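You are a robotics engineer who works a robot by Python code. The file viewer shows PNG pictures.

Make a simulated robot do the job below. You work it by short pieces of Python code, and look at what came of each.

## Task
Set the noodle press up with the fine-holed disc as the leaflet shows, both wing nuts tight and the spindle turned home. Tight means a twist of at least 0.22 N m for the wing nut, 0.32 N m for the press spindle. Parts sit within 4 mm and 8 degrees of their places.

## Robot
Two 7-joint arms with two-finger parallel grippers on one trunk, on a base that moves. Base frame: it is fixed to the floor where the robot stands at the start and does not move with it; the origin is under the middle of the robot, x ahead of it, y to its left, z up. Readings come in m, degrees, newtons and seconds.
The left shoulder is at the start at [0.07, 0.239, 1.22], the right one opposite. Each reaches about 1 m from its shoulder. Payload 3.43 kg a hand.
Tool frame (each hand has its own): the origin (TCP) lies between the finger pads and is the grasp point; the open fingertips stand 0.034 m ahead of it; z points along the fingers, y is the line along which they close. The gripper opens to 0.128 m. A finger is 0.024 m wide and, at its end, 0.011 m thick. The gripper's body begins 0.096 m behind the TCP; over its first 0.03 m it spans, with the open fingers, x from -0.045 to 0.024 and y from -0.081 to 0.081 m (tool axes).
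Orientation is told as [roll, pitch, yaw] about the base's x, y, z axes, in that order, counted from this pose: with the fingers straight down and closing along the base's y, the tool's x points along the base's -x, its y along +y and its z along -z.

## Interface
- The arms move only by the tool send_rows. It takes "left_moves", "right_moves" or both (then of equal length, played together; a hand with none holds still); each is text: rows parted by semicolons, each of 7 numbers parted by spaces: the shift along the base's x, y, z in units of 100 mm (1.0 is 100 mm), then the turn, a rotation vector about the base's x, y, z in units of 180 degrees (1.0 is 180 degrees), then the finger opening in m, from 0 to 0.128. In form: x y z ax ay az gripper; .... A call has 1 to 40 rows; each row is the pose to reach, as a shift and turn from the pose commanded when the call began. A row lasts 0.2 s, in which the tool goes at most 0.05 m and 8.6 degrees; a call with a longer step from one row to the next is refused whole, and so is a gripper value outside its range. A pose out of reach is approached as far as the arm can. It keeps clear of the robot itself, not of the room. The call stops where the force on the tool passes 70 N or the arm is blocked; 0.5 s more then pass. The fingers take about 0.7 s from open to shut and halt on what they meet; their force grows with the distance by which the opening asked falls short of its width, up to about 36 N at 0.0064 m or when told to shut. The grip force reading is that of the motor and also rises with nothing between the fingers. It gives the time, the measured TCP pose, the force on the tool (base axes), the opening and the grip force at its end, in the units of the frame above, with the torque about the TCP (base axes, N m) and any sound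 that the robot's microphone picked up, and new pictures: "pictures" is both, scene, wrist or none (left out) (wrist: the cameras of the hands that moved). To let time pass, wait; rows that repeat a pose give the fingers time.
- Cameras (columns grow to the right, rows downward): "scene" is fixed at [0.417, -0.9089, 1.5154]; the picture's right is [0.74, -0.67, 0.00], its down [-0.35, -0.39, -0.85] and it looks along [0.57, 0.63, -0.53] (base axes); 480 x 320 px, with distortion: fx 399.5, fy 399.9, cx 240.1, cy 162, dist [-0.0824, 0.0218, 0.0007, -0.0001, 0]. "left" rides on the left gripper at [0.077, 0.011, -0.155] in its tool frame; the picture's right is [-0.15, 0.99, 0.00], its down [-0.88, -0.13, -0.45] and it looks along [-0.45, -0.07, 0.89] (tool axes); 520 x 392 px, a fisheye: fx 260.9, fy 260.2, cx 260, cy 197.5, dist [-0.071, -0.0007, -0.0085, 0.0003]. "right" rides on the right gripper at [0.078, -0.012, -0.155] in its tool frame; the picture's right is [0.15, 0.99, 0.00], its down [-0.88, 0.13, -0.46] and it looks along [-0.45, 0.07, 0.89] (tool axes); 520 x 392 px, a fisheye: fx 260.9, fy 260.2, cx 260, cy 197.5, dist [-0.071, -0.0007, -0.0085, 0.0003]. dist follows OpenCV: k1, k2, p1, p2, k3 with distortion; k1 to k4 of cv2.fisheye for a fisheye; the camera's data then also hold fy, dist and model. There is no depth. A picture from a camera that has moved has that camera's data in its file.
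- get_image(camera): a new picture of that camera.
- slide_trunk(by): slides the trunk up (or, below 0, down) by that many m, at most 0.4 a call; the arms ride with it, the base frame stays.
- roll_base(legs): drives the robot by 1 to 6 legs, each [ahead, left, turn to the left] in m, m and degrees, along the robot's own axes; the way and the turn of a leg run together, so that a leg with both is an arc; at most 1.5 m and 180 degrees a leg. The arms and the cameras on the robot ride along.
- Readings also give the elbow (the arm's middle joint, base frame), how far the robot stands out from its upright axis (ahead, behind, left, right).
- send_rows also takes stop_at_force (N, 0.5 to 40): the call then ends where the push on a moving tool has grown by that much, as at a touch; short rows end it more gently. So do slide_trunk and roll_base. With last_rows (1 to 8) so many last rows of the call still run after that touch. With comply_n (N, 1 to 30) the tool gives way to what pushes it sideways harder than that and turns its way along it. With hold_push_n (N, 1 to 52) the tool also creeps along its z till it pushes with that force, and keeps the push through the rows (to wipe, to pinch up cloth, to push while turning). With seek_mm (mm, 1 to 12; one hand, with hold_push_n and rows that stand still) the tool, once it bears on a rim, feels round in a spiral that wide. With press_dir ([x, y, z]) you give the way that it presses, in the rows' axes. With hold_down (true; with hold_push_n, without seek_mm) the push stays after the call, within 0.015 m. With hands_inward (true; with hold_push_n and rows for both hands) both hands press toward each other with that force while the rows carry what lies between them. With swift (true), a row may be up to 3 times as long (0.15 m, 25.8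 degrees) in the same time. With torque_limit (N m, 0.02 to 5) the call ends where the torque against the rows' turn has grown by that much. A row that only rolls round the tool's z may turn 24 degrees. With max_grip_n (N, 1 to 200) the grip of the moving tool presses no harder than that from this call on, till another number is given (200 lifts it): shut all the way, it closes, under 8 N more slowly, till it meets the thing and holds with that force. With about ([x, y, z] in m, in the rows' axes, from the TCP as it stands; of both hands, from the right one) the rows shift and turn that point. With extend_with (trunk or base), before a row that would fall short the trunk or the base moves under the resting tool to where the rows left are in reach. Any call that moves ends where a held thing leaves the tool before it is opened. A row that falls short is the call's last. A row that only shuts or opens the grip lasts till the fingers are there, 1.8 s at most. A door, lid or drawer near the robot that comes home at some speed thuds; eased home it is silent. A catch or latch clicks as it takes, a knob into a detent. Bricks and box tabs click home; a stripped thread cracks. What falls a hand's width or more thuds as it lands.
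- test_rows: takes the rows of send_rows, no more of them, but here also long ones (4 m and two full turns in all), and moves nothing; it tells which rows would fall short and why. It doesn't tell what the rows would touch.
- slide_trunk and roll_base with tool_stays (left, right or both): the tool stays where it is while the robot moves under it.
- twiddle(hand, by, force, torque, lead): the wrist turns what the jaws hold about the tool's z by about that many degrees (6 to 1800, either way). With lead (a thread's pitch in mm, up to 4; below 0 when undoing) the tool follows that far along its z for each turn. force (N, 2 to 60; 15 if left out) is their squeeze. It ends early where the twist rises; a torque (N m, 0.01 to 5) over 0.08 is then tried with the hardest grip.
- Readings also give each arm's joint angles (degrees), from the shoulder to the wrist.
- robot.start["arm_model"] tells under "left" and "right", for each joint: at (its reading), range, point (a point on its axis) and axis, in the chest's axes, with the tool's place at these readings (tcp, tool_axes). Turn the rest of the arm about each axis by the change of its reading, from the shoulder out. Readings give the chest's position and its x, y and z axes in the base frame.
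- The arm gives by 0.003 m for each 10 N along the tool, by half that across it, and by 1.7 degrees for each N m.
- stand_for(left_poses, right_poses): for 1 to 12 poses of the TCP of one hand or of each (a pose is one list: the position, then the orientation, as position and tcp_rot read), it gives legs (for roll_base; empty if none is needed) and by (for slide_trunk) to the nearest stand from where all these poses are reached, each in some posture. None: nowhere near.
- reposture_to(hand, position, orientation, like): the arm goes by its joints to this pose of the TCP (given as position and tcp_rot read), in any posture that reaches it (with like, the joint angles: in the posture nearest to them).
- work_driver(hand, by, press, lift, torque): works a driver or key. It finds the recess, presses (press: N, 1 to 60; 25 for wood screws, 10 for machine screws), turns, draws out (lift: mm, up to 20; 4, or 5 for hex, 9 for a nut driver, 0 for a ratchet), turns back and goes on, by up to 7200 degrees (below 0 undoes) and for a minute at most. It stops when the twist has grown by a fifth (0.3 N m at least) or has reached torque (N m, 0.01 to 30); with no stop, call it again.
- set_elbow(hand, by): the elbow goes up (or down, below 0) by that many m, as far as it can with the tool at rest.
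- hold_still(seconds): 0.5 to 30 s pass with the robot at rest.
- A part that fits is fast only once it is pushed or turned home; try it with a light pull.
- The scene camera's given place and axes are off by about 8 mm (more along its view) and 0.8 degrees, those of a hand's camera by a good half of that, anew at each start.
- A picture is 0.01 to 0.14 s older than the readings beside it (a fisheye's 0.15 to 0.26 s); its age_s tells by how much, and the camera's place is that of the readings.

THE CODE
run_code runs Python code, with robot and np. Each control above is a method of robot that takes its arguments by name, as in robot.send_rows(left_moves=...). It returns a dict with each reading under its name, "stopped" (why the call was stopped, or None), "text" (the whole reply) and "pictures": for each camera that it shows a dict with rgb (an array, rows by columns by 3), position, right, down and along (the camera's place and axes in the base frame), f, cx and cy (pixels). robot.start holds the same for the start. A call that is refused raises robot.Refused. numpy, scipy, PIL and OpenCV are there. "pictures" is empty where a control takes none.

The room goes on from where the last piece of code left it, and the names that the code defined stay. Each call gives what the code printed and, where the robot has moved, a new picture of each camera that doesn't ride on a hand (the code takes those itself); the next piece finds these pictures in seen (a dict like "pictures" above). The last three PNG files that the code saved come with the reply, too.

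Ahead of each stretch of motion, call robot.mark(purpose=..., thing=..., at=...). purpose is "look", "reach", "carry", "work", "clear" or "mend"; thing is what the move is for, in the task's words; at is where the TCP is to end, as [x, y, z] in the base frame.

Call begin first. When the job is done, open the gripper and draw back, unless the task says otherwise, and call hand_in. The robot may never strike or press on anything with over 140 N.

Request:
begin()

```text
The code runs in /workdir/runs/start0.
time_s: 0.0
left_position: [0.6841, 0.2187, 1.1652]
left_tcp_rot: [-0.1, 0.1, 0.1]
left_wrist_force: [1.4, 0.1, 0.5]
left_moment: [-0.01, 0.0, -0.02]
left_opening: 0.1282
left_grasp_force: 0.0
left_joint angles: [103.4, 32.0, -83.6, 78.6, -81.3, 105.2, -131.5]
left_elbow: [0.4396, 0.4399, 1.3124]
right_position: [0.635, -0.3681, 1.1616]
right_tcp_rot: [0.0, 0.1, 0.0]
right_wrist_force: [-0.9, -0.7, 0.0]
right_moment: [0.01, -0.02, 0.02]
right_opening: 0.1278
right_grasp_force: 0.2
right_joint angles: [94.7, 48.2, -68.1, 87.3, -88.0, 115.3, -139.8]
right_elbow: [0.3741, -0.5382, 1.2564]
trunk travel left (down, up): [-0.7, 0.24]
robot x, y, heading: [0.004, -0.0008, -0.2]
stands out: [0.739, 0.299, 0.516, 0.622]
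chest position: [0.0054, -0.0009, 1.2197]
chest axes: [[1.0, 0.0, -0.0047], [0.0, 1.0, 0.0006], [0.0047, -0.0006, 1.0]]
at 0 s; pictures: scene
```

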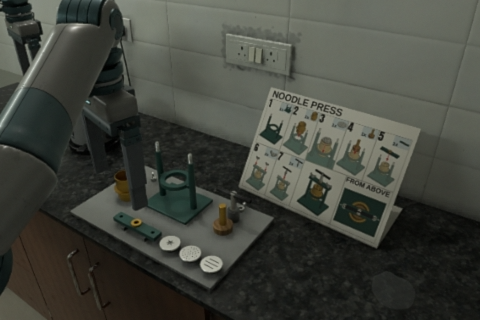

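```python
from PIL import Image
import cv2
print(robot.start.keys())
def save(p,name,scale=2):
    im=Image.fromarray(p['rgb'] if isinstance(p,dict) else p)
    im=im.resize((im.width*scale,im.height*scale),Image.LANCZOS); im.save(name)
P={}
for c in ['scene','left','right']:
    r=robot.get_image(camera=c)
    print(r.keys())
    P[c]=r['pictures'][c]
    print({k:v for k,v in P[c].items() if k!='rgb'})
    save(P[c],c+'.png',3 if c=='scene' else 2)
print(robot.start['arm_model'])
```

```text
dict_keys(['stopped', 'text', 'time_s', 'left_position', 'left_tcp_rot', 'left_wrist_force', 'left_moment', 'left_opening', 'left_grasp_force', 'left_joint angles', 'left_elbow', 'right_position', 'right_tcp_rot', 'right_wrist_force', 'right_moment', 'right_opening', 'right_grasp_force', 'right_joint angles', 'right_elbow', 'trunk travel left (down, up)', 'robot x, y, heading', 'stands out', 'chest position', 'chest axes', 'pictures', 'arm_model'])
dict_keys(['stopped', 'text', 'taken', 'pictures'])
{'position': array([ 0.417 , -0.9089,  1.5154]), 'right': array([ 0.7425, -0.6699,  0.    ]), 'down': array([-0.3547, -0.3932, -0.8483]), 'along': array([ 0.5682,  0.6299, -0.5295]), 'f': 399.5, 'cx': 240.1, 'cy': 162.0, 'fy': 399.9, 'dist': array([-0.0824,  0.0218,  0.0007, -0.0001,  0.    ]), 'model': 'radial', 'age_s': 0.095}
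dict_keys(['stopped', 'text', 'taken', 'pictures'])
{'position': array([0.6061, 0.2298, 1.3204]), 'right': array([1.464e-01, 9.892e-01, 1.000e-04]), 'down': array([ 0.8809, -0.1303,  0.4551]), 'along': array([ 0.4502, -0.0666, -0.8905]), 'f': 260.9, 'cx': 260.0, 'cy': 197.5, 'fy': 260.2, 'dist': array([-0.071 , -0.0007, -0.0085,  0.0003]), 'model': 'fisheye', 'age_s': 0.234}
dict_keys(['stopped', 'text', 'taken', 'pictures'])
{'position': array([ 0.5579, -0.3792,  1.3184]), 'right': array([-0.1459,  0.9893,  0.0029]), 'down': array([0.8816, 0.1288, 0.4541]), 'along': array([ 0.4489,  0.0688, -0.891 ]), 'f': 260.9, 'cx': 260.0, 'cy': 197.5, 'fy': 260.2, 'dist': array([-0.071 , -0.0007, -0.0085,  0.0003]), 'model': 'fisheye', 'age_s': 0.176}
{'left': {'at': [103.45, 31.98, -83.64, 78.62, -81.35, 105.2, -131.5], 'range': [[-66.0, 170.0], [-23.0, 147.0], [-147.0, 147.0], [2.0, 144.0], [-164.0, 164.0], [-115.0, 115.0], [-172.0, 172.0]], 'point': [[0.0643, 0.164, 0.0006], [0.0643, 0.2401, 0.0005], [0.1702, 0.3082, 0.0263], [0.4332, 0.4395, 0.0942], [0.5252, 0.3841, 0.1279], [0.6712, 0.2189, 0.1893], [0.6717, 0.2189, 0.1343]], 'axis': [[0.0, -1.0, 0.0006], [-0.2371, 0.0005, 0.9715], [-0.8241, -0.5297, -0.2008], [0.2926, -0.0945, -0.9516], [-0.6381, 0.7219, -0.2679], [0.7481, 0.6635, 0.006], [-0.0084, 0.0004, 1.0]], 'slides': [False, False, False, False, False, False, False], 'tcp': [0.6732, 0.2188, -0.0467], 'tool_axes': [[-1.0, -0.0012, -0.0084], [-0.0011, 1.0, -0.0004], [0.0084, -0.0004, -1.0]]}, 'right': {'at': [94.68, 48.17, -68.13, 87.34, -87.96, 115.3, -139.75], 'range': [[-66.0, 170.0], [-23.0, 147.0], [-147.0, 147.0], [2.0, 144.0], [-164.0, 164.0], [-115.0, 115.0], [-172.0, 172.0]], 'point': [[0.0643, -0.1626, 0.0008], [0.0643, -0.2388, 0.0008], [0.1497, -0.3345, 0.0082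], [0.3704, -0.5377, 0.0397], [0.4651, -0.5001, 0.0875], [0.6223, -0.3664, 0.1865], [0.6228, -0.3664, 0.1315]], 'axis': [[0.0, -1.0, 0.0006], [0.0863, -0.0006, -0.9963], [0.6645, -0.7451, 0.058], [-0.3566, -0.2479, 0.9008], [0.6869, 0.584, 0.4326], [-0.6455, 0.7637, -0.0059], [0.0083, -0.0007, -1.0]], 'slides': [False, False, False, False, False, False, False], 'tcp': [0.6243, -0.3666, -0.0495], 'tool_axes': [[-1.0, 0.0006, -0.0083], [0.0006, 1.0, -0.0007], [0.0083, -0.0007, -1.0]]}}
at 0 s; pictures: scene.png, left.png, right.png
```

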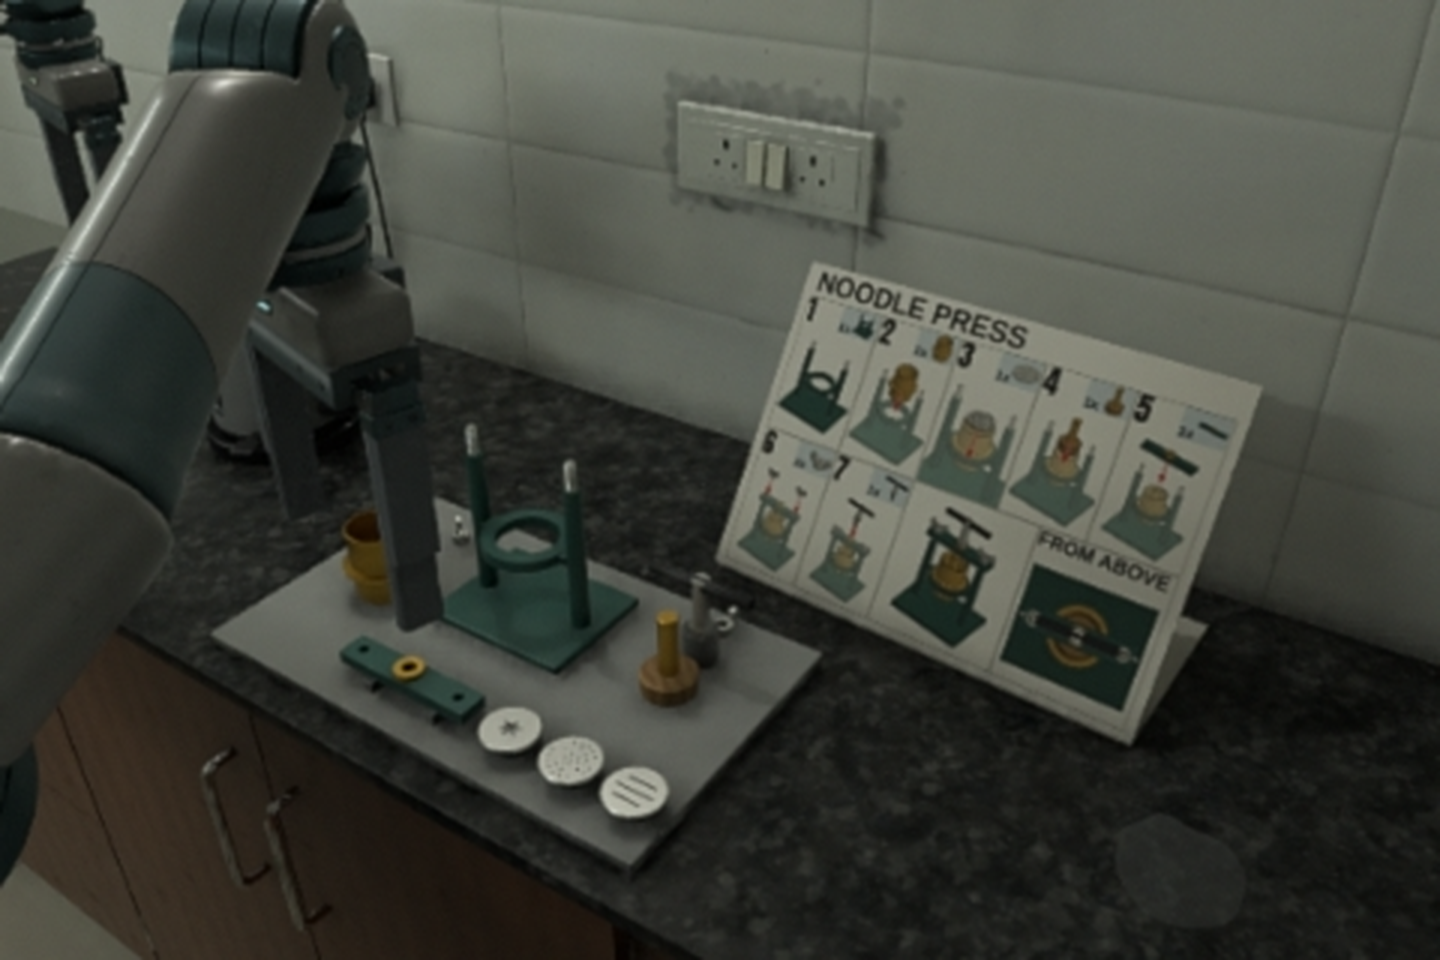

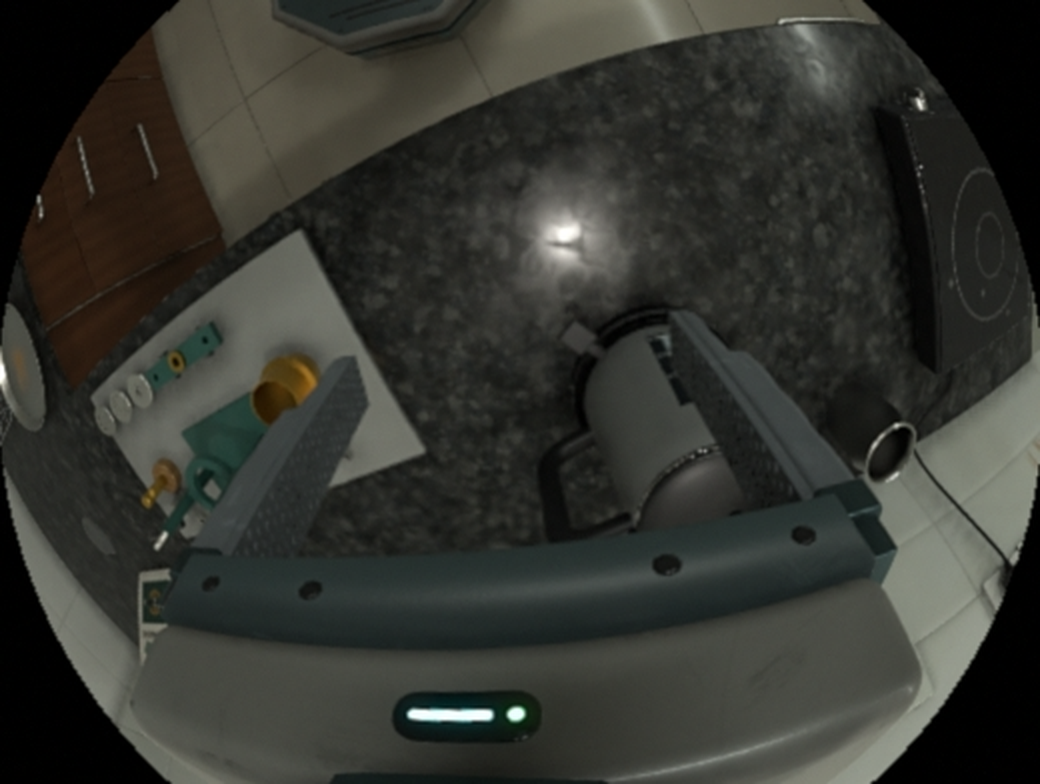

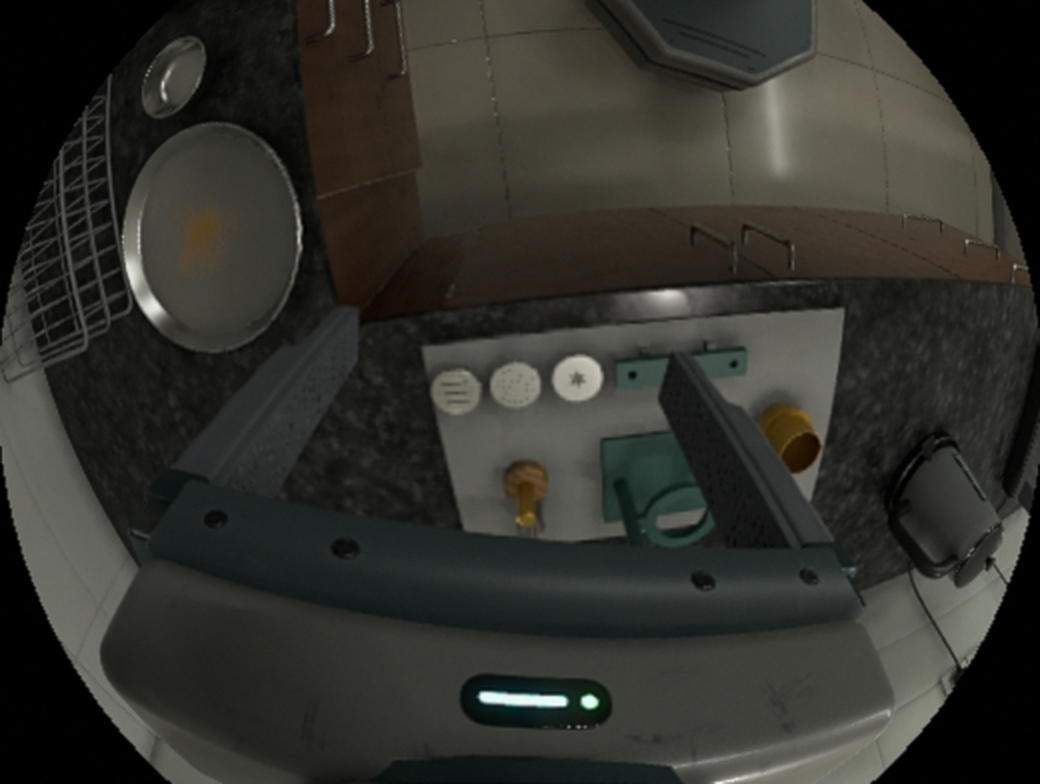

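```python
def grab(c,n=6):
    ps=[robot.get_image(camera=c)['pictures'][c] for i in range(n)]
    p=dict(ps[-1]); p['rgb']=np.clip(np.mean([q['rgb'].astype(float) for q in ps],0)+.5,0,255).astype(np.uint8)
    return p
def crop(p,box,name,s=6,gain=1.4,grid=0):
    a=p['rgb'] if isinstance(p,dict) else p
    x0,y0,x1,y1=box
    c=np.clip(a[y0:y1,x0:x1].astype(float)*gain,0,255).astype(np.uint8)
    im=cv2.resize(c,None,fx=s,fy=s,interpolation=cv2.INTER_CUBIC)
    if grid:
        for x in range((x0//grid+1)*grid,x1,grid):
            X=int((x-x0+.5)*s); cv2.line(im,(X,0),(X,10),(255,255,0),1); cv2.putText(im,str(x),(X-12,22),0,.4,(255,255,0),1)
        for y in range((y0//grid+1)*grid,y1,grid):
            Y=int((y-y0+.5)*s); cv2.line(im,(0,Y),(10,Y),(255,255,0),1); cv2.putText(im,str(y),(12,Y+4),0,.4,(255,255,0),1)
    Image.fromarray(im).save(name)
S0=grab('scene',12); R0=grab('right',6); L0=grab('left',6)
crop(S0,(235,80,425,250),'a.png',7)
crop(S0,(65,130,280,295),'b.png',6,1.7,10)
crop(R0,(200,140,430,290),'c.png',6,1.5,10)
```

```text
at 0 s; pictures: a.png, b.png, c.png
```

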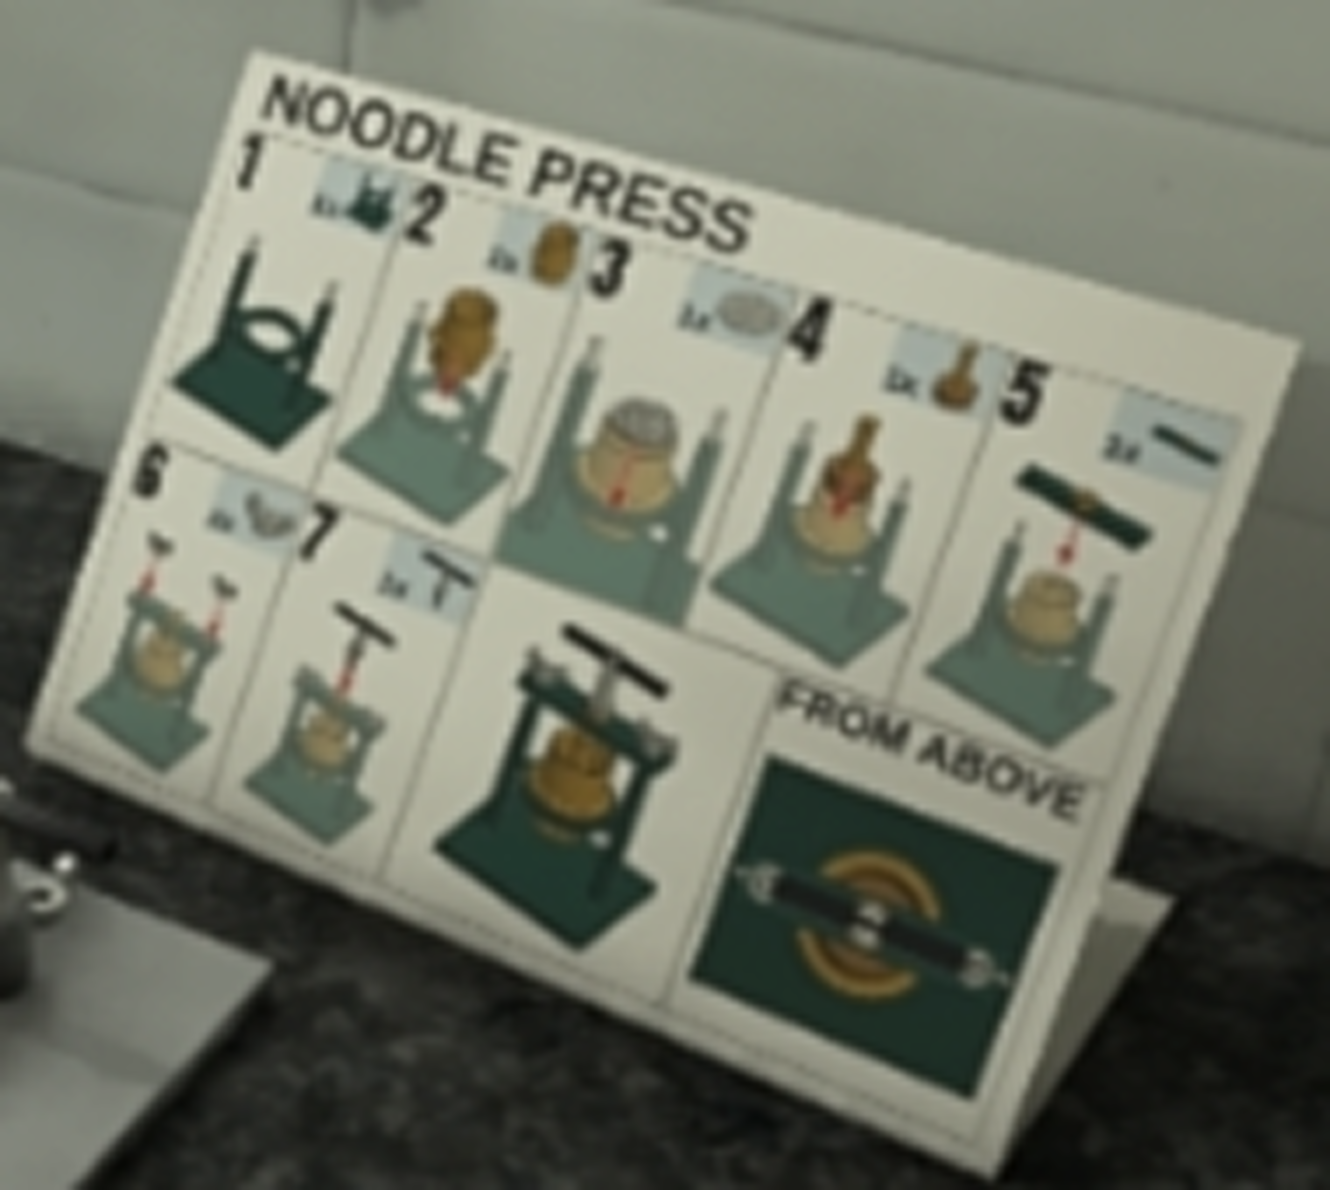

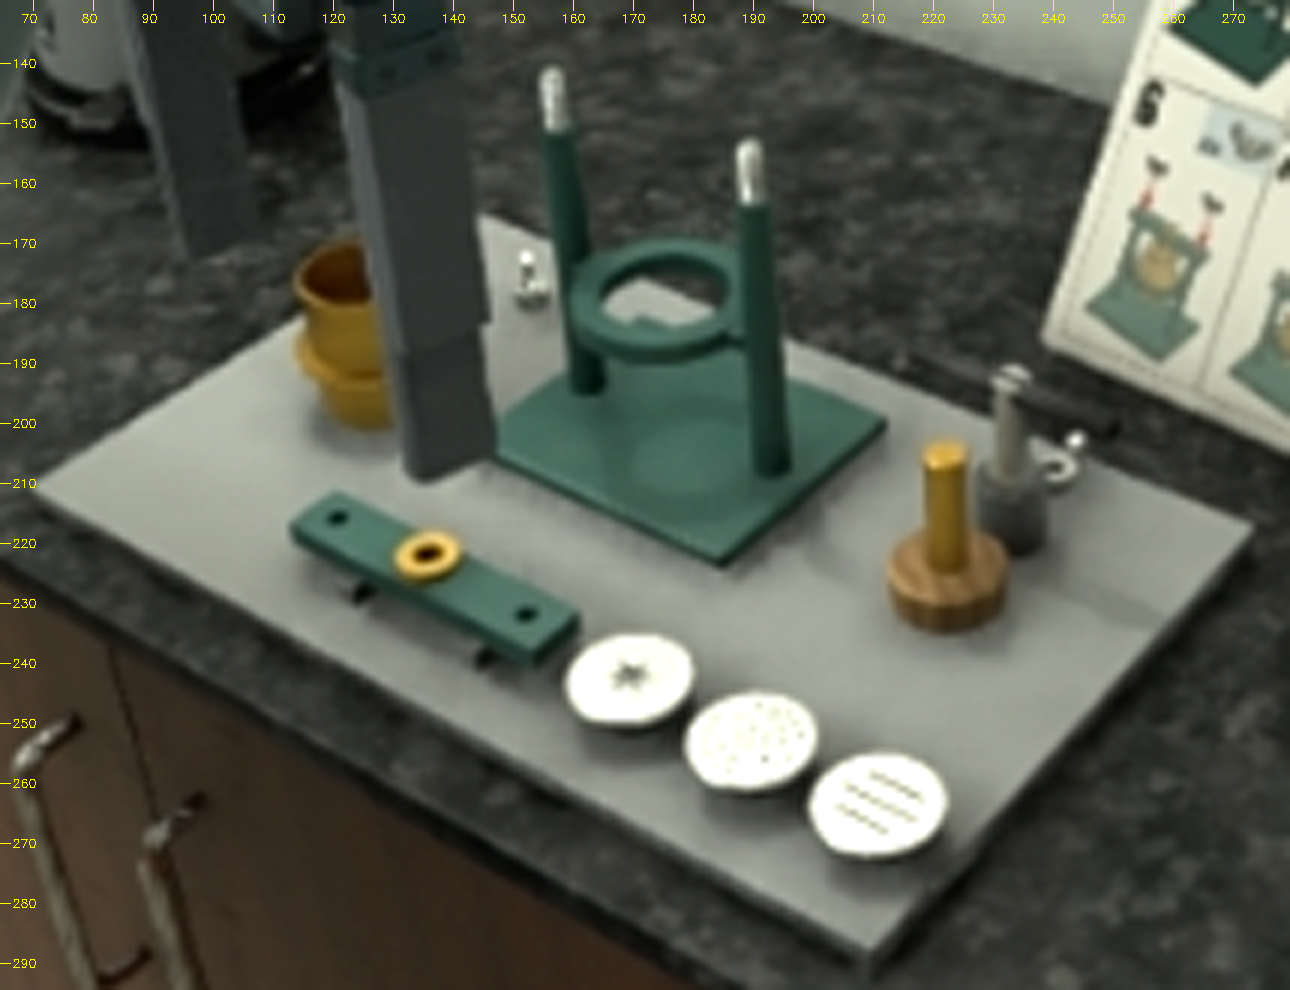

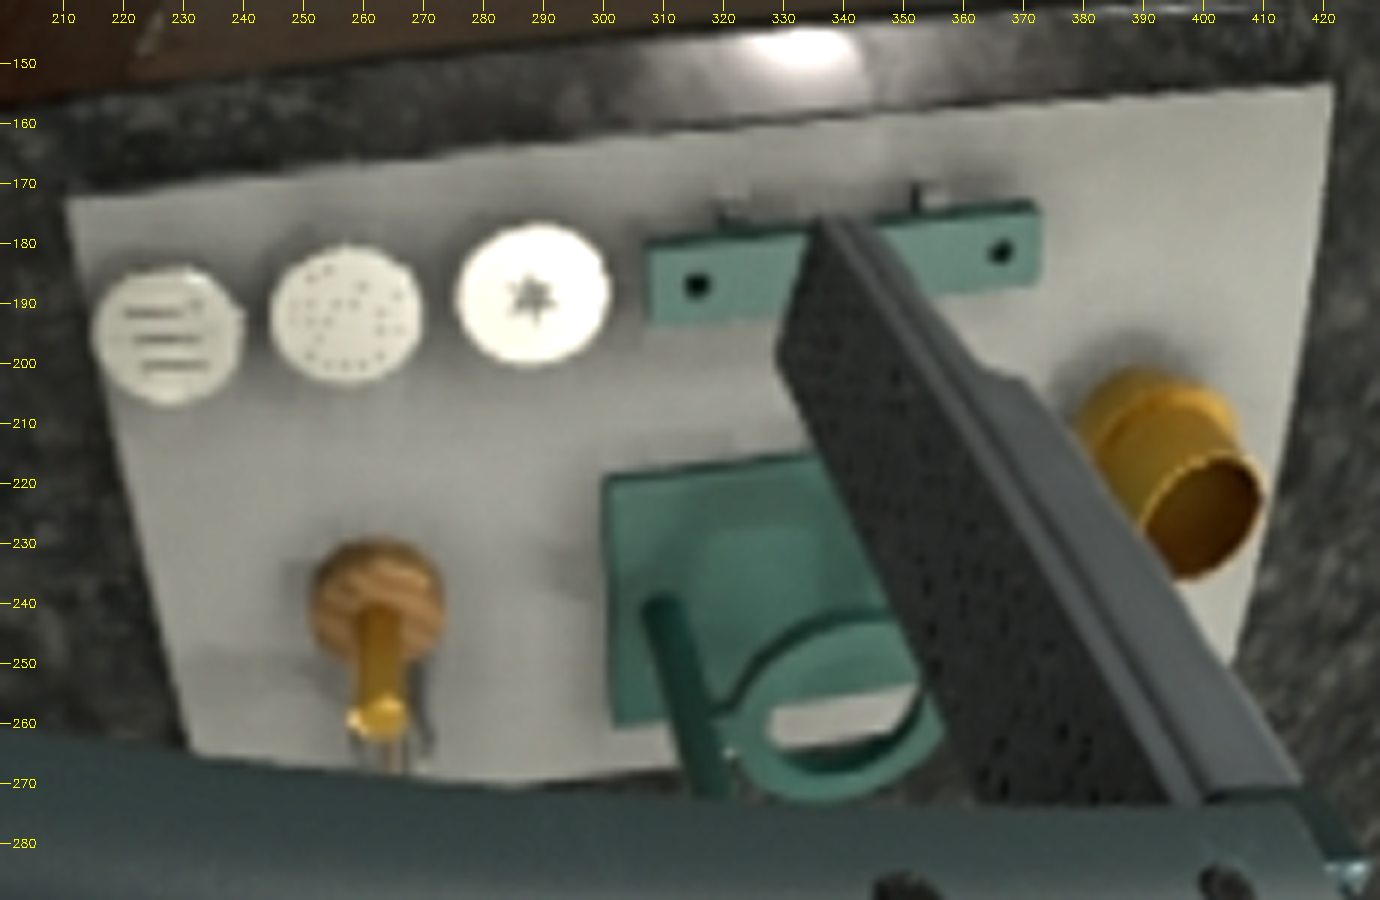

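```python
np.set_printoptions(precision=4,suppress=True)
def Kof(p): return np.array([[p['f'],0,p['cx']],[0,p['fy'],p['cy']],[0,0,1.]])
def Rof(p): return np.array([p['right'],p['down'],p['along']]).T
def ray(p,uv):
    uv=np.array(uv,float).reshape(-1,1,2)
    if p['model']=='fisheye': n=cv2.fisheye.undistortPoints(uv,Kof(p),np.array(p['dist'],float))
    else: n=cv2.undistortPoints(uv,Kof(p),np.array(p['dist'],float))
    n=n.reshape(-1,2); d=np.c_[n,np.ones(len(n))]@Rof(p).T
    d/=np.linalg.norm(d,axis=1)[:,None]
    return d.squeeze()
def proj(p,X):
    X=np.array(X,float).reshape(-1,3); c=(X-p['position'])@Rof(p)
    if p['model']=='fisheye':
        r=np.hypot(c[:,0],c[:,1])+1e-12; t=np.arctan2(r,c[:,2]); k=p['dist']
        td=t*(1+k[0]*t**2+k[1]*t**4+k[2]*t**6+k[3]*t**8)
        return np.c_[p['f']*td*c[:,0]/r+p['cx'],p['fy']*td*c[:,1]/r+p['cy']].squeeze()
    return cv2.projectPoints(c,np.zeros(3),np.zeros(3),Kof(p),np.array(p['dist'],float))[0].squeeze()
def onz(p,uv,z):
    d=np.atleast_2d(ray(p,uv)); t=(z-p['position'][2])/d[:,2]
    return (p['position']+d*t[:,None]).squeeze()
def tri(*obs):
    A=np.zeros((3,3));b=np.zeros(3)
    for p,uv in obs:
        d=ray(p,uv);M=np.eye(3)-np.outer(d,d);A+=M;b+=M@p['position']
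    X=np.linalg.solve(A,b)
    return X,[np.round(proj(p,X)-uv,1) for p,uv in obs]
sb=lambda x,y:(65+x/6-.5,130+y/6-.5)
rb=lambda x,y:(200+x/6-.5,140+y/6-.5)
for n,a,b in [('star',(630,674),(532,296)),('fine',(751,739),(347,314)),('slot',(878,803),(168,336)),('barhole R',(527,614),(697,285)),('barhole L',(337,517),(1001,252)),('plunger top',(945,455),(380,718)),('tray FR',(872,950),(66,200)),('tray FL',(33,488),(1333,84)),('base FR',(722,558),(606,479))]:
    print(n,*tri((S0,sb(*a)),(R0,rb(*b))))
crop(L0,(40,105,220,290),'a.png',6,1.5,10)
```

```text
star [ 0.7534 -0.295   0.8749] [array([ 0.6, -0.6]), array([ 0.2, -1. ])]
fine [ 0.7695 -0.3514  0.8717] [array([ 0.6, -0.6]), array([ 0.2, -1. ])]
slot [ 0.7858 -0.4072  0.8703] [array([ 0.7, -0.8]), array([ 0.2, -1.2])]
barhole R [ 0.7392 -0.2449  0.8804] [array([ 0.7, -0.6]), array([ 0.3, -1.1])]
barhole L [ 0.7095 -0.1462  0.8847] [array([ 0.8, -0.5]), array([ 0.3, -1.1])]
plunger top [ 0.8877 -0.3237  0.9273] [array([ 0.2, -0.4]), array([ 0. , -0.5])]
tray FR [ 0.751  -0.4461  0.8518] [array([ 0.8, -0.7]), array([ 0.2, -1.1])]
tray FL [ 0.629  -0.0106  0.8602] [array([ 0.9, -0.2]), array([ 0.5, -0.9])]
base FR [ 0.8234 -0.2543  0.8659] [array([ 0.1, -0.2]), array([ 0. , -0.2])]
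at 0 s; pictures: a.png
```

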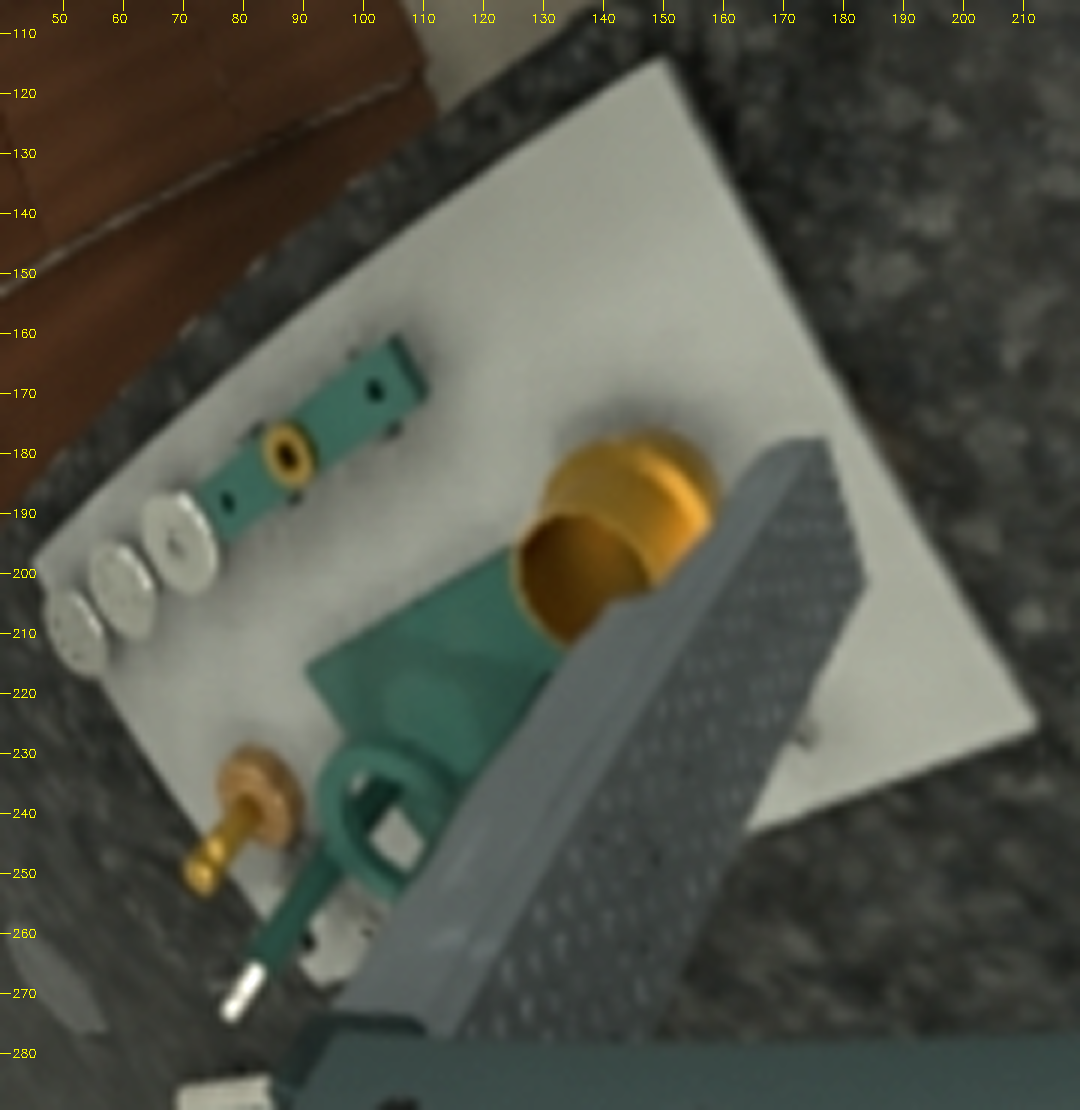

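```python
from scipy.spatial.transform import Rotation as Rot
from scipy.optimize import least_squares
lb=lambda x,y:(40+x/6-.5,105+y/6-.5)
def adj(p,e):
    q=dict(p); R=Rof(p); q['position']=p['position']+R@e[:3]; R2=R@Rot.from_rotvec(e[3:6]).as_matrix()
    q['right'],q['down'],q['along']=R2.T; return q
O={'star':dict(s=(630,674),r=(532,296),l=(180,543)),'fine':dict(s=(751,739),r=(347,314),l=(121,590)),'slot':dict(s=(878,803),r=(168,336),l=(76,633)),
'bhR':dict(s=(527,614),r=(697,285),l=(228,502)),'bhL':dict(s=(337,517),r=(1001,252),l=(375,390)),'bush':dict(s=(428,552),l=(286,455)),
'plT':dict(s=(945,455),r=(380,718),l=(202,876)),'tFR':dict(s=(872,950),r=(66,200),l=(33,562)),'tFL':dict(s=(33,488),r=(1333,84),l=(664,57)),
'tBL':dict(s=(480,212),l=(1040,724)),'tBR':dict(s=(1253,526),l=(325,990)),
'bFR':dict(s=(722,558),r=(606,479),l=(305,668)),'postR':dict(s=(749,146),l=(229,1016)),'shR':dict(s=(752,203),l=(254,969)),
'barrelT':dict(s=(355,275),r=(1202,516),l=(582,582)),'ring':dict(s=(666,290),r=(845,712))}
del O['tBL']
names=list(O); cams=dict(s=(S0,sb),r=(R0,rb),l=(L0,lb))
X0=np.array([tri(*[(cams[c][0],cams[c][1](*uv)) for c,uv in O[n].items()])[0] for n in names])
def res(v):
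    E=dict(zip('srl',v[:18].reshape(3,6))); X=dict(zip(names,v[18:].reshape(-1,3))); r=[]
    C={c:adj(cams[c][0],E[c]) for c in 'srl'}
    for n in names:
        for c,uv in O[n].items(): r+=list((proj(C[c],X[n])-cams[c][1](*uv))/.5)
    r+=list(E['s']/np.r_[.005,.005,.008,[.008]*3])+list(E['r']/np.r_[[.003]*3,[.005]*3])+list(E['l']/np.r_[[.003]*3,[.005]*3])
    for a,b in [('tFR','tFL'),('tFR','tBR'),('star','slot'),('fine','slot'),('bhR','bhL')]: r.append((X[a][2]-X[b][2])/.0003)
    return np.array(r)
s=least_squares(res,np.r_[np.zeros(18),X0.ravel()],loss='soft_l1',x_scale=.01)
print(s.x[:18].reshape(3,6),s.cost)
for n,x in zip(names,s.x[18:].reshape(-1,3)): print(n,x)
Es,Er,El=s.x[:18].reshape(3,6)
Sa=adj(S0,Es);Ra=adj(R0,Er);La=adj(L0,El)
XX=dict(zip(names,s.x[18:].reshape(-1,3)))
zt=XX['tFR'][2]
print('postL',onz(Sa,sb(552,73),XX['postR'][2]))
print('nuts',onz(Sa,[sb(532,293),sb(1056,468)],zt+.008))
print('spindle holder',onz(Sa,sb(1014,535),zt))
print('disc dia',np.linalg.norm(np.diff(onz(Ra,[rb(270,314),rb(424,314)],XX['fine'][2]),axis=0)))
print('barrel rim',onz(Ra,[rb(1141,530),rb(1262,500),rb(1215,453),rb(1185,580)],XX['barrelT'][2]))
```

```text
[[ 0.0025 -0.0005 -0.002  -0.0004  0.0028 -0.0057]
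 [ 0.0014 -0.0002 -0.0009 -0.0012  0.0018  0.002 ]
 [-0.0005 -0.0002  0.0011 -0.0025 -0.0016 -0.0011]] 5.2908812758794
star [ 0.7611 -0.2897  0.8621]
fine [ 0.7762 -0.3486  0.8621]
slot [ 0.7923 -0.4057  0.8621]
bhR [ 0.746  -0.239   0.8695]
bhL [ 0.7173 -0.135   0.8696]
bush [ 0.7313 -0.1876  0.8762]
plT [ 0.897  -0.3201  0.9184]
tFR [ 0.7572 -0.4454  0.8427]
tFL [0.6346 0.0062 0.8427]
tBR [ 1.0276 -0.3713  0.8426]
bFR [ 0.8325 -0.2481  0.8539]
postR [ 0.8855 -0.2139  1.0207]
shR [ 0.8841 -0.2152  0.9946]
barrelT [ 0.7852 -0.0403  0.915 ]
ring [ 0.8699 -0.1632  0.9297]
postL [ 0.8574 -0.1092  1.0207]
nuts [[ 0.8812 -0.0194  0.8507]
 [ 0.9827 -0.2926  0.8507]]
spindle holder [ 0.9448 -0.3075  0.8427]
disc dia 0.05000249110185679
barrel rim [[ 0.7935 -0.0656  0.915 ]
 [ 0.7762 -0.0151  0.915 ]
 [ 0.7597 -0.047   0.915 ]
 [ 0.8129 -0.0351  0.915 ]]
at 0 s; pictures: none, as the robot has not moved
```

```python
print('front edge',onz(Ra,[(182,161),(250,150),(330,143),(420,139)],.835))
print('side edge',onz(Ra,[(148,5),(152,60),(158,110),(167,152)],.835))
print('L edge',onz(La,[(150,100),(250,48),(350,18)],.835))
print('handles',onz(Ra,[(367,122),(396,122)],.70))
print('base',onz(Ra,[(330,25),(372,42),(407,26)],.25))
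print('kettle',onz(La,[(290,195),(335,155)],.84))
print('leaflet',onz(Sa,[(239,187),(377,248)],.835))
AM=robot.start['arm_model']
def fk(hand,q):
    m=AM[hand]; R=np.eye(3); t=np.zeros(3); pts=[]
    for i in range(7):
        a=np.array(m['axis'][i]);a/=np.linalg.norm(a);p=np.array(m['point'][i]); pts.append(R@p+t)
        Ri=Rot.from_rotvec(a*np.radians(q[i]-m['at'][i])).as_matrix()
        t=R@(p-Ri@p)+t; R=R@Ri
    return R@np.array(m['tcp'])+t, R@np.array(m['tool_axes']).T, np.array(pts)
RD=np.diag([-1.,1,-1])
def Rtool(rpy): return Rot.from_euler('xyz',rpy,degrees=True).as_matrix()@RD
for h in ['left','right']:
    q=np.array(AM[h]['at']); 
    for e in [2,20,40,60,80,100]:
        q[3]=e; _,_,pts=fk(h,q); print(h,e,np.linalg.norm(pts[5]-pts[1]))
print(robot.stand_for(left_poses=[[.785,-.04,.92,0,0,-40],[.871,-.162,1.0,0,0,-40],[.88,-.02,.88,0,0,0]],right_poses=[[.776,-.349,.89,0,0,105],[.983,-.293,.88,0,0,15],[.871,-.162,1.1,0,0,105]])['text'])
```

```text
front edge [[ 0.7417 -0.5079  0.835 ]
 [ 0.7022 -0.3735  0.835 ]
 [ 0.6624 -0.2204  0.835 ]
 [ 0.6037 -0.0045  0.835 ]]
side edge [[ 0.4036 -0.6247  0.835 ]
 [ 0.5347 -0.5899  0.835 ]
 [ 0.6388 -0.5655  0.835 ]
 [ 0.7255 -0.5414  0.835 ]]
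L edge [[0.6062 0.0086 0.835 ]
 [0.5484 0.2186 0.835 ]
 [0.4934 0.4195 0.835 ]]
handles [[ 0.6152 -0.0888  0.7   ]
 [ 0.5921 -0.0004  0.7   ]]
base [[ 0.2599 -0.1227  0.25  ]
 [ 0.2774  0.0774  0.25  ]
 [ 0.1023  0.2584  0.25  ]]
kettle [[0.8533 0.2545 0.84  ]
 [0.7775 0.3537 0.84  ]]
leaflet [[ 1.0569 -0.2039  0.835 ]
 [ 1.1376 -0.6158  0.835 ]]
left 2 0.7660473510541828
left 20 0.7649018463254719
left 40 0.7418774882680411
left 60 0.696682653517252
left 80 0.6307695286049656
left 100 0.5463021278710463
right 2 0.7659453876435139
right 20 0.7648159146348078
right 40 0.7418112925089096
right 60 0.6966375560872753
right 80 0.6307460788764953
right 100 0.5462998710412388
legs: [[0.3, -0.075, 0.0]]
by: 0.0
at 0 s; pictures: scene
```

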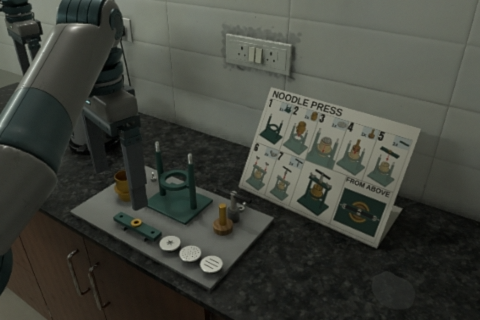

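```python
th=np.radians(15.2); U=np.array([np.cos(th),np.sin(th),0]); V=np.array([-np.sin(th),np.cos(th),0]); Z=np.array([0,0,1.])
w=onz(Sa,[(150,116),(240,147),(450,212)],.835); print('wall u',w@U)
for uv in [(130,0),(240,0),(470,0)]:
    d=ray(Sa,uv); t=((w@U).mean()-Sa['position']@U)/(d@U); X=Sa['position']+t*d; print(X@V,X[2])
def ik(hand,pos,R,q0):
    lo,hi=np.array(AM[hand]['range']).T
    q0=np.clip(q0,lo+1,hi-1)
    def f(q):
        p,Rq,_=fk(hand,q)
        return np.r_[(p-pos)*1000,Rot.from_matrix(Rq@R.T).as_rotvec()*300,(q-q0)[:6]*.01]
    s=least_squares(f,q0,bounds=(lo,hi)); return s.x,np.linalg.norm(s.fun[:6])
def chk(bu,bv,zc,hand,pos,yaw,q0=None):
    c=bu*U+bv*V+zc*Z; Rb=np.array([U,V,Z]).T
    q,e=ik(hand,Rb.T@(np.array(pos)-c),Rb.T@Rtool([0,0,yaw]),np.array(AM[hand]['at']) if q0 is None else q0)
    el=fk(hand,q)[2][3]+[bu,bv,zc]
    return np.round(q),round(e,1),np.round(el,2)
for zc in [1.32,1.40]:
  for h,n,p in [('left','barrel',[.785,-.04,.92]),('left','press',[.871,-.162,1.0]),('left','pressHi',[.871,-.162,1.15]),('left','nut',[.88,-.02,.88]),('right','disc',[.776,-.349,.89]),('right','nut',[.983,-.293,.88]),('right','nutL',[.88,-.02,.88]),('right','press',[.871,-.162,1.0]),('right','pressHi',[.871,-.162,1.15])]:
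    print(zc,h,n,*chk(.22,-.32,zc,h,p,15))
print(chk(.22,-.32,1.4,'right',[.871,-.162,1.0],60),chk(.22,-.32,1.4,'left',[.871,-.162,1.0],-30))
```

```text
wall u [1.1771 1.1657 1.1842]
0.11386395146403899 1.2714695940139908
-0.33910819810308496 1.3123712573461255
-0.9265696938101757 1.3779901488223698
1.32 left barrel [  75.   26.  -96.  106. -107.   82.  -98.] 0.0 [0.67 0.08 1.21]
1.32 left press [  82.    7.  -93.   87.  -97.   86. -100.] 0.0 [ 0.71 -0.06  1.26]
1.32 left pressHi [ 94.   7. -86.  88. -86.  95. -99.] 0.0 [ 0.71 -0.06  1.36]
1.32 left nut [  73.   20.  -96.   83. -104.   77. -115.] 0.0 [0.68 0.03 1.2 ]
1.32 right disc [  59.   49.  -85.  125. -118.   86. -104.] 0.0 [ 0.55 -0.86  1.16]
1.32 right nut [  65.   33.  -80.   82. -110.   83. -132.] 0.0 [ 0.63 -0.77  1.17]
1.32 right nutL [  67.    2.  -86.   68. -112.   85. -113.] 0.0 [ 0.68 -0.54  1.16]
1.32 right press [  73.   23.  -80.   99. -104.   95. -106.] 0.0 [ 0.68 -0.7   1.21]
1.32 right pressHi [  85.   23.  -74.  100.  -91.  105. -103.] 0.0 [ 0.69 -0.69  1.3 ]
1.4 left barrel [  69.   24.  -99.   99. -113.   76. -101.] 0.0 [0.66 0.07 1.25]
1.4 left press [  76.    6.  -96.   83. -103.   81. -102.] 0.0 [ 0.7  -0.07  1.3 ]
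1.4 left pressHi [ 88.   7. -90.  88. -92.  90. -99.] 0.0 [ 0.71 -0.06  1.39]
1.4 left nut [  67.   17.  -98.   75. -108.   71. -118.] 0.0 [0.67 0.01 1.24]
1.4 right disc [  52.   46.  -89.  117. -125.   79. -106.] 0.0 [ 0.54 -0.85  1.21]
1.4 right nut [  60.   30.  -82.   74. -113.   76. -135.] 0.0 [ 0.62 -0.75  1.21]
1.4 right nutL [  62.   -0.  -88.   59. -115.   78. -118.] 0.0 [ 0.66 -0.52  1.2 ]
1.4 right press [  67.   23.  -83.   95. -111.   90. -108.] 0.0 [ 0.66 -0.69  1.25]
1.4 right pressHi [  79.   23.  -77.  101.  -98.  100. -104.] 0.0 [ 0.68 -0.7   1.33]
(array([  67.,   23.,  -83.,   95., -111.,   90., -153.]), np.float64(0.0), array([ 0.66, -0.69,  1.25])) (array([  76.,    6.,  -96.,   83., -103.,   81., -147.]), np.float64(0.0), array([ 0.7 , -0.07,  1.3 ]))
at 0 s; pictures: none, as the robot has not moved
```

```python
robot.mark(purpose="reach",thing="noodle press",at=[0.89,0.16,1.32])
r=robot.slide_trunk(by=0.16); print(r['stopped'])
r=robot.roll_base(legs=[[0.254,-0.267,15.3]]); print(r['text'])
last=r
S1=grab('scene');L1=grab('left');R1=grab('right')
save(L1,'left.png');save(R1,'right.png')
```

```text
None
time_s: 5.8
left_position: [0.8889, 0.1631, 1.3251]
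left_tcp_rot: [0.1, 0.1, 15.3]
left_wrist_force: [-0.4, 0.5, 0.7]
left_moment: [-0.03, -0.03, -0.01]
left_opening: 0.1282
left_grasp_force: 0.1
left_joint angles: [103.5, 32.0, -83.7, 78.7, -81.3, 105.2, -131.5]
left_elbow: [0.5958, 0.3136, 1.471]
right_position: [0.9943, -0.4154, 1.3246]
right_tcp_rot: [0.0, 0.0, 15.2]
right_wrist_force: [-1.0, 0.4, 0.7]
right_moment: [0.0, -0.01, 0.0]
right_opening: 0.1278
right_grasp_force: 0.0
right_joint angles: [94.7, 48.2, -68.1, 87.4, -87.9, 115.3, -139.7]
right_elbow: [0.79, -0.6455, 1.4156]
trunk travel left (down, up): [-0.86, 0.08]
robot x, y, heading: [0.2846, -0.2263, 15.1]
stands out: [0.739, 0.299, 0.517, 0.622]
chest position: [0.2913, -0.2265, 1.38]
chest axes: [[0.965, 0.2623, -0.0042], [-0.2623, 0.965, 0.0002], [0.0041, 0.0009, 1.0]]
at 6 s; pictures: scene, left.png, right.png
```

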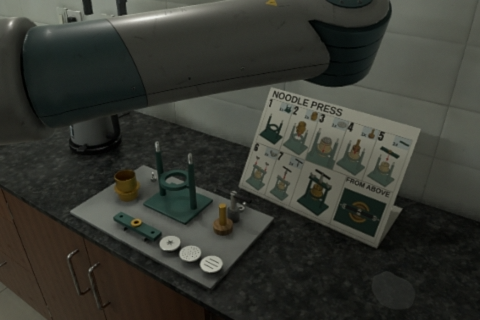

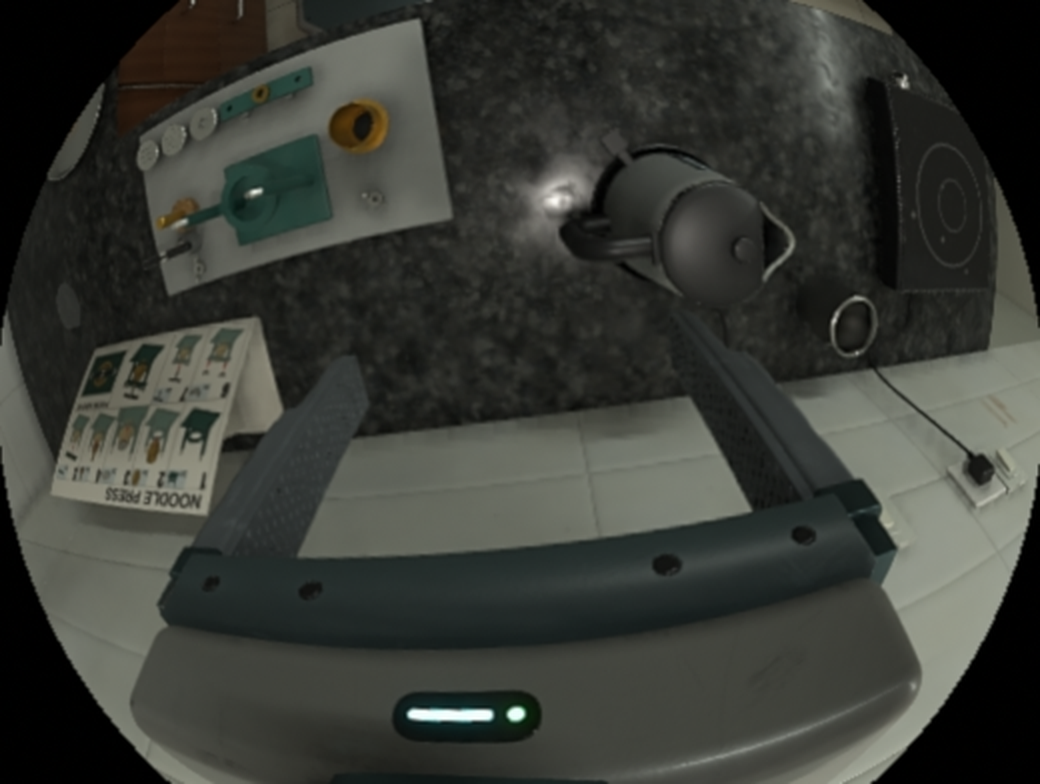

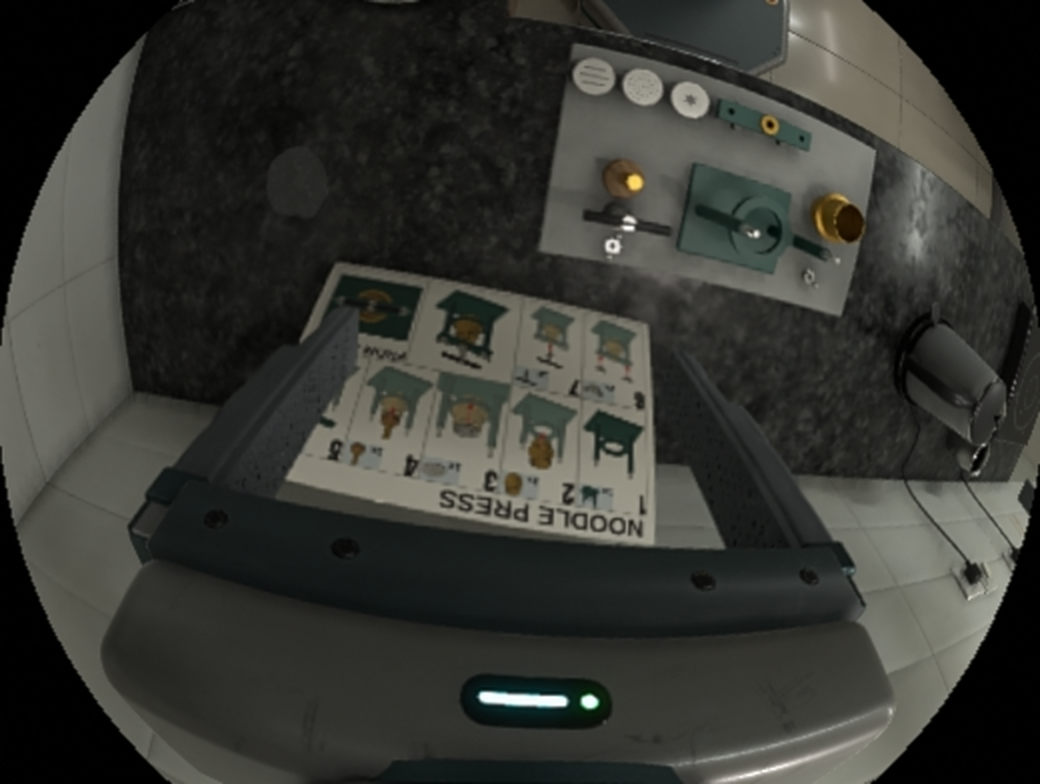

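```python
crop(S1,(65,130,280,295),'a.png',6,1.5,10)
crop(R1,(262,15,447,165),'b.png',7,1.4,10)
crop(L1,(60,0,235,155),'c.png',7,1.5,10)
```

```text
at 6 s; pictures: a.png, b.png, c.png
```

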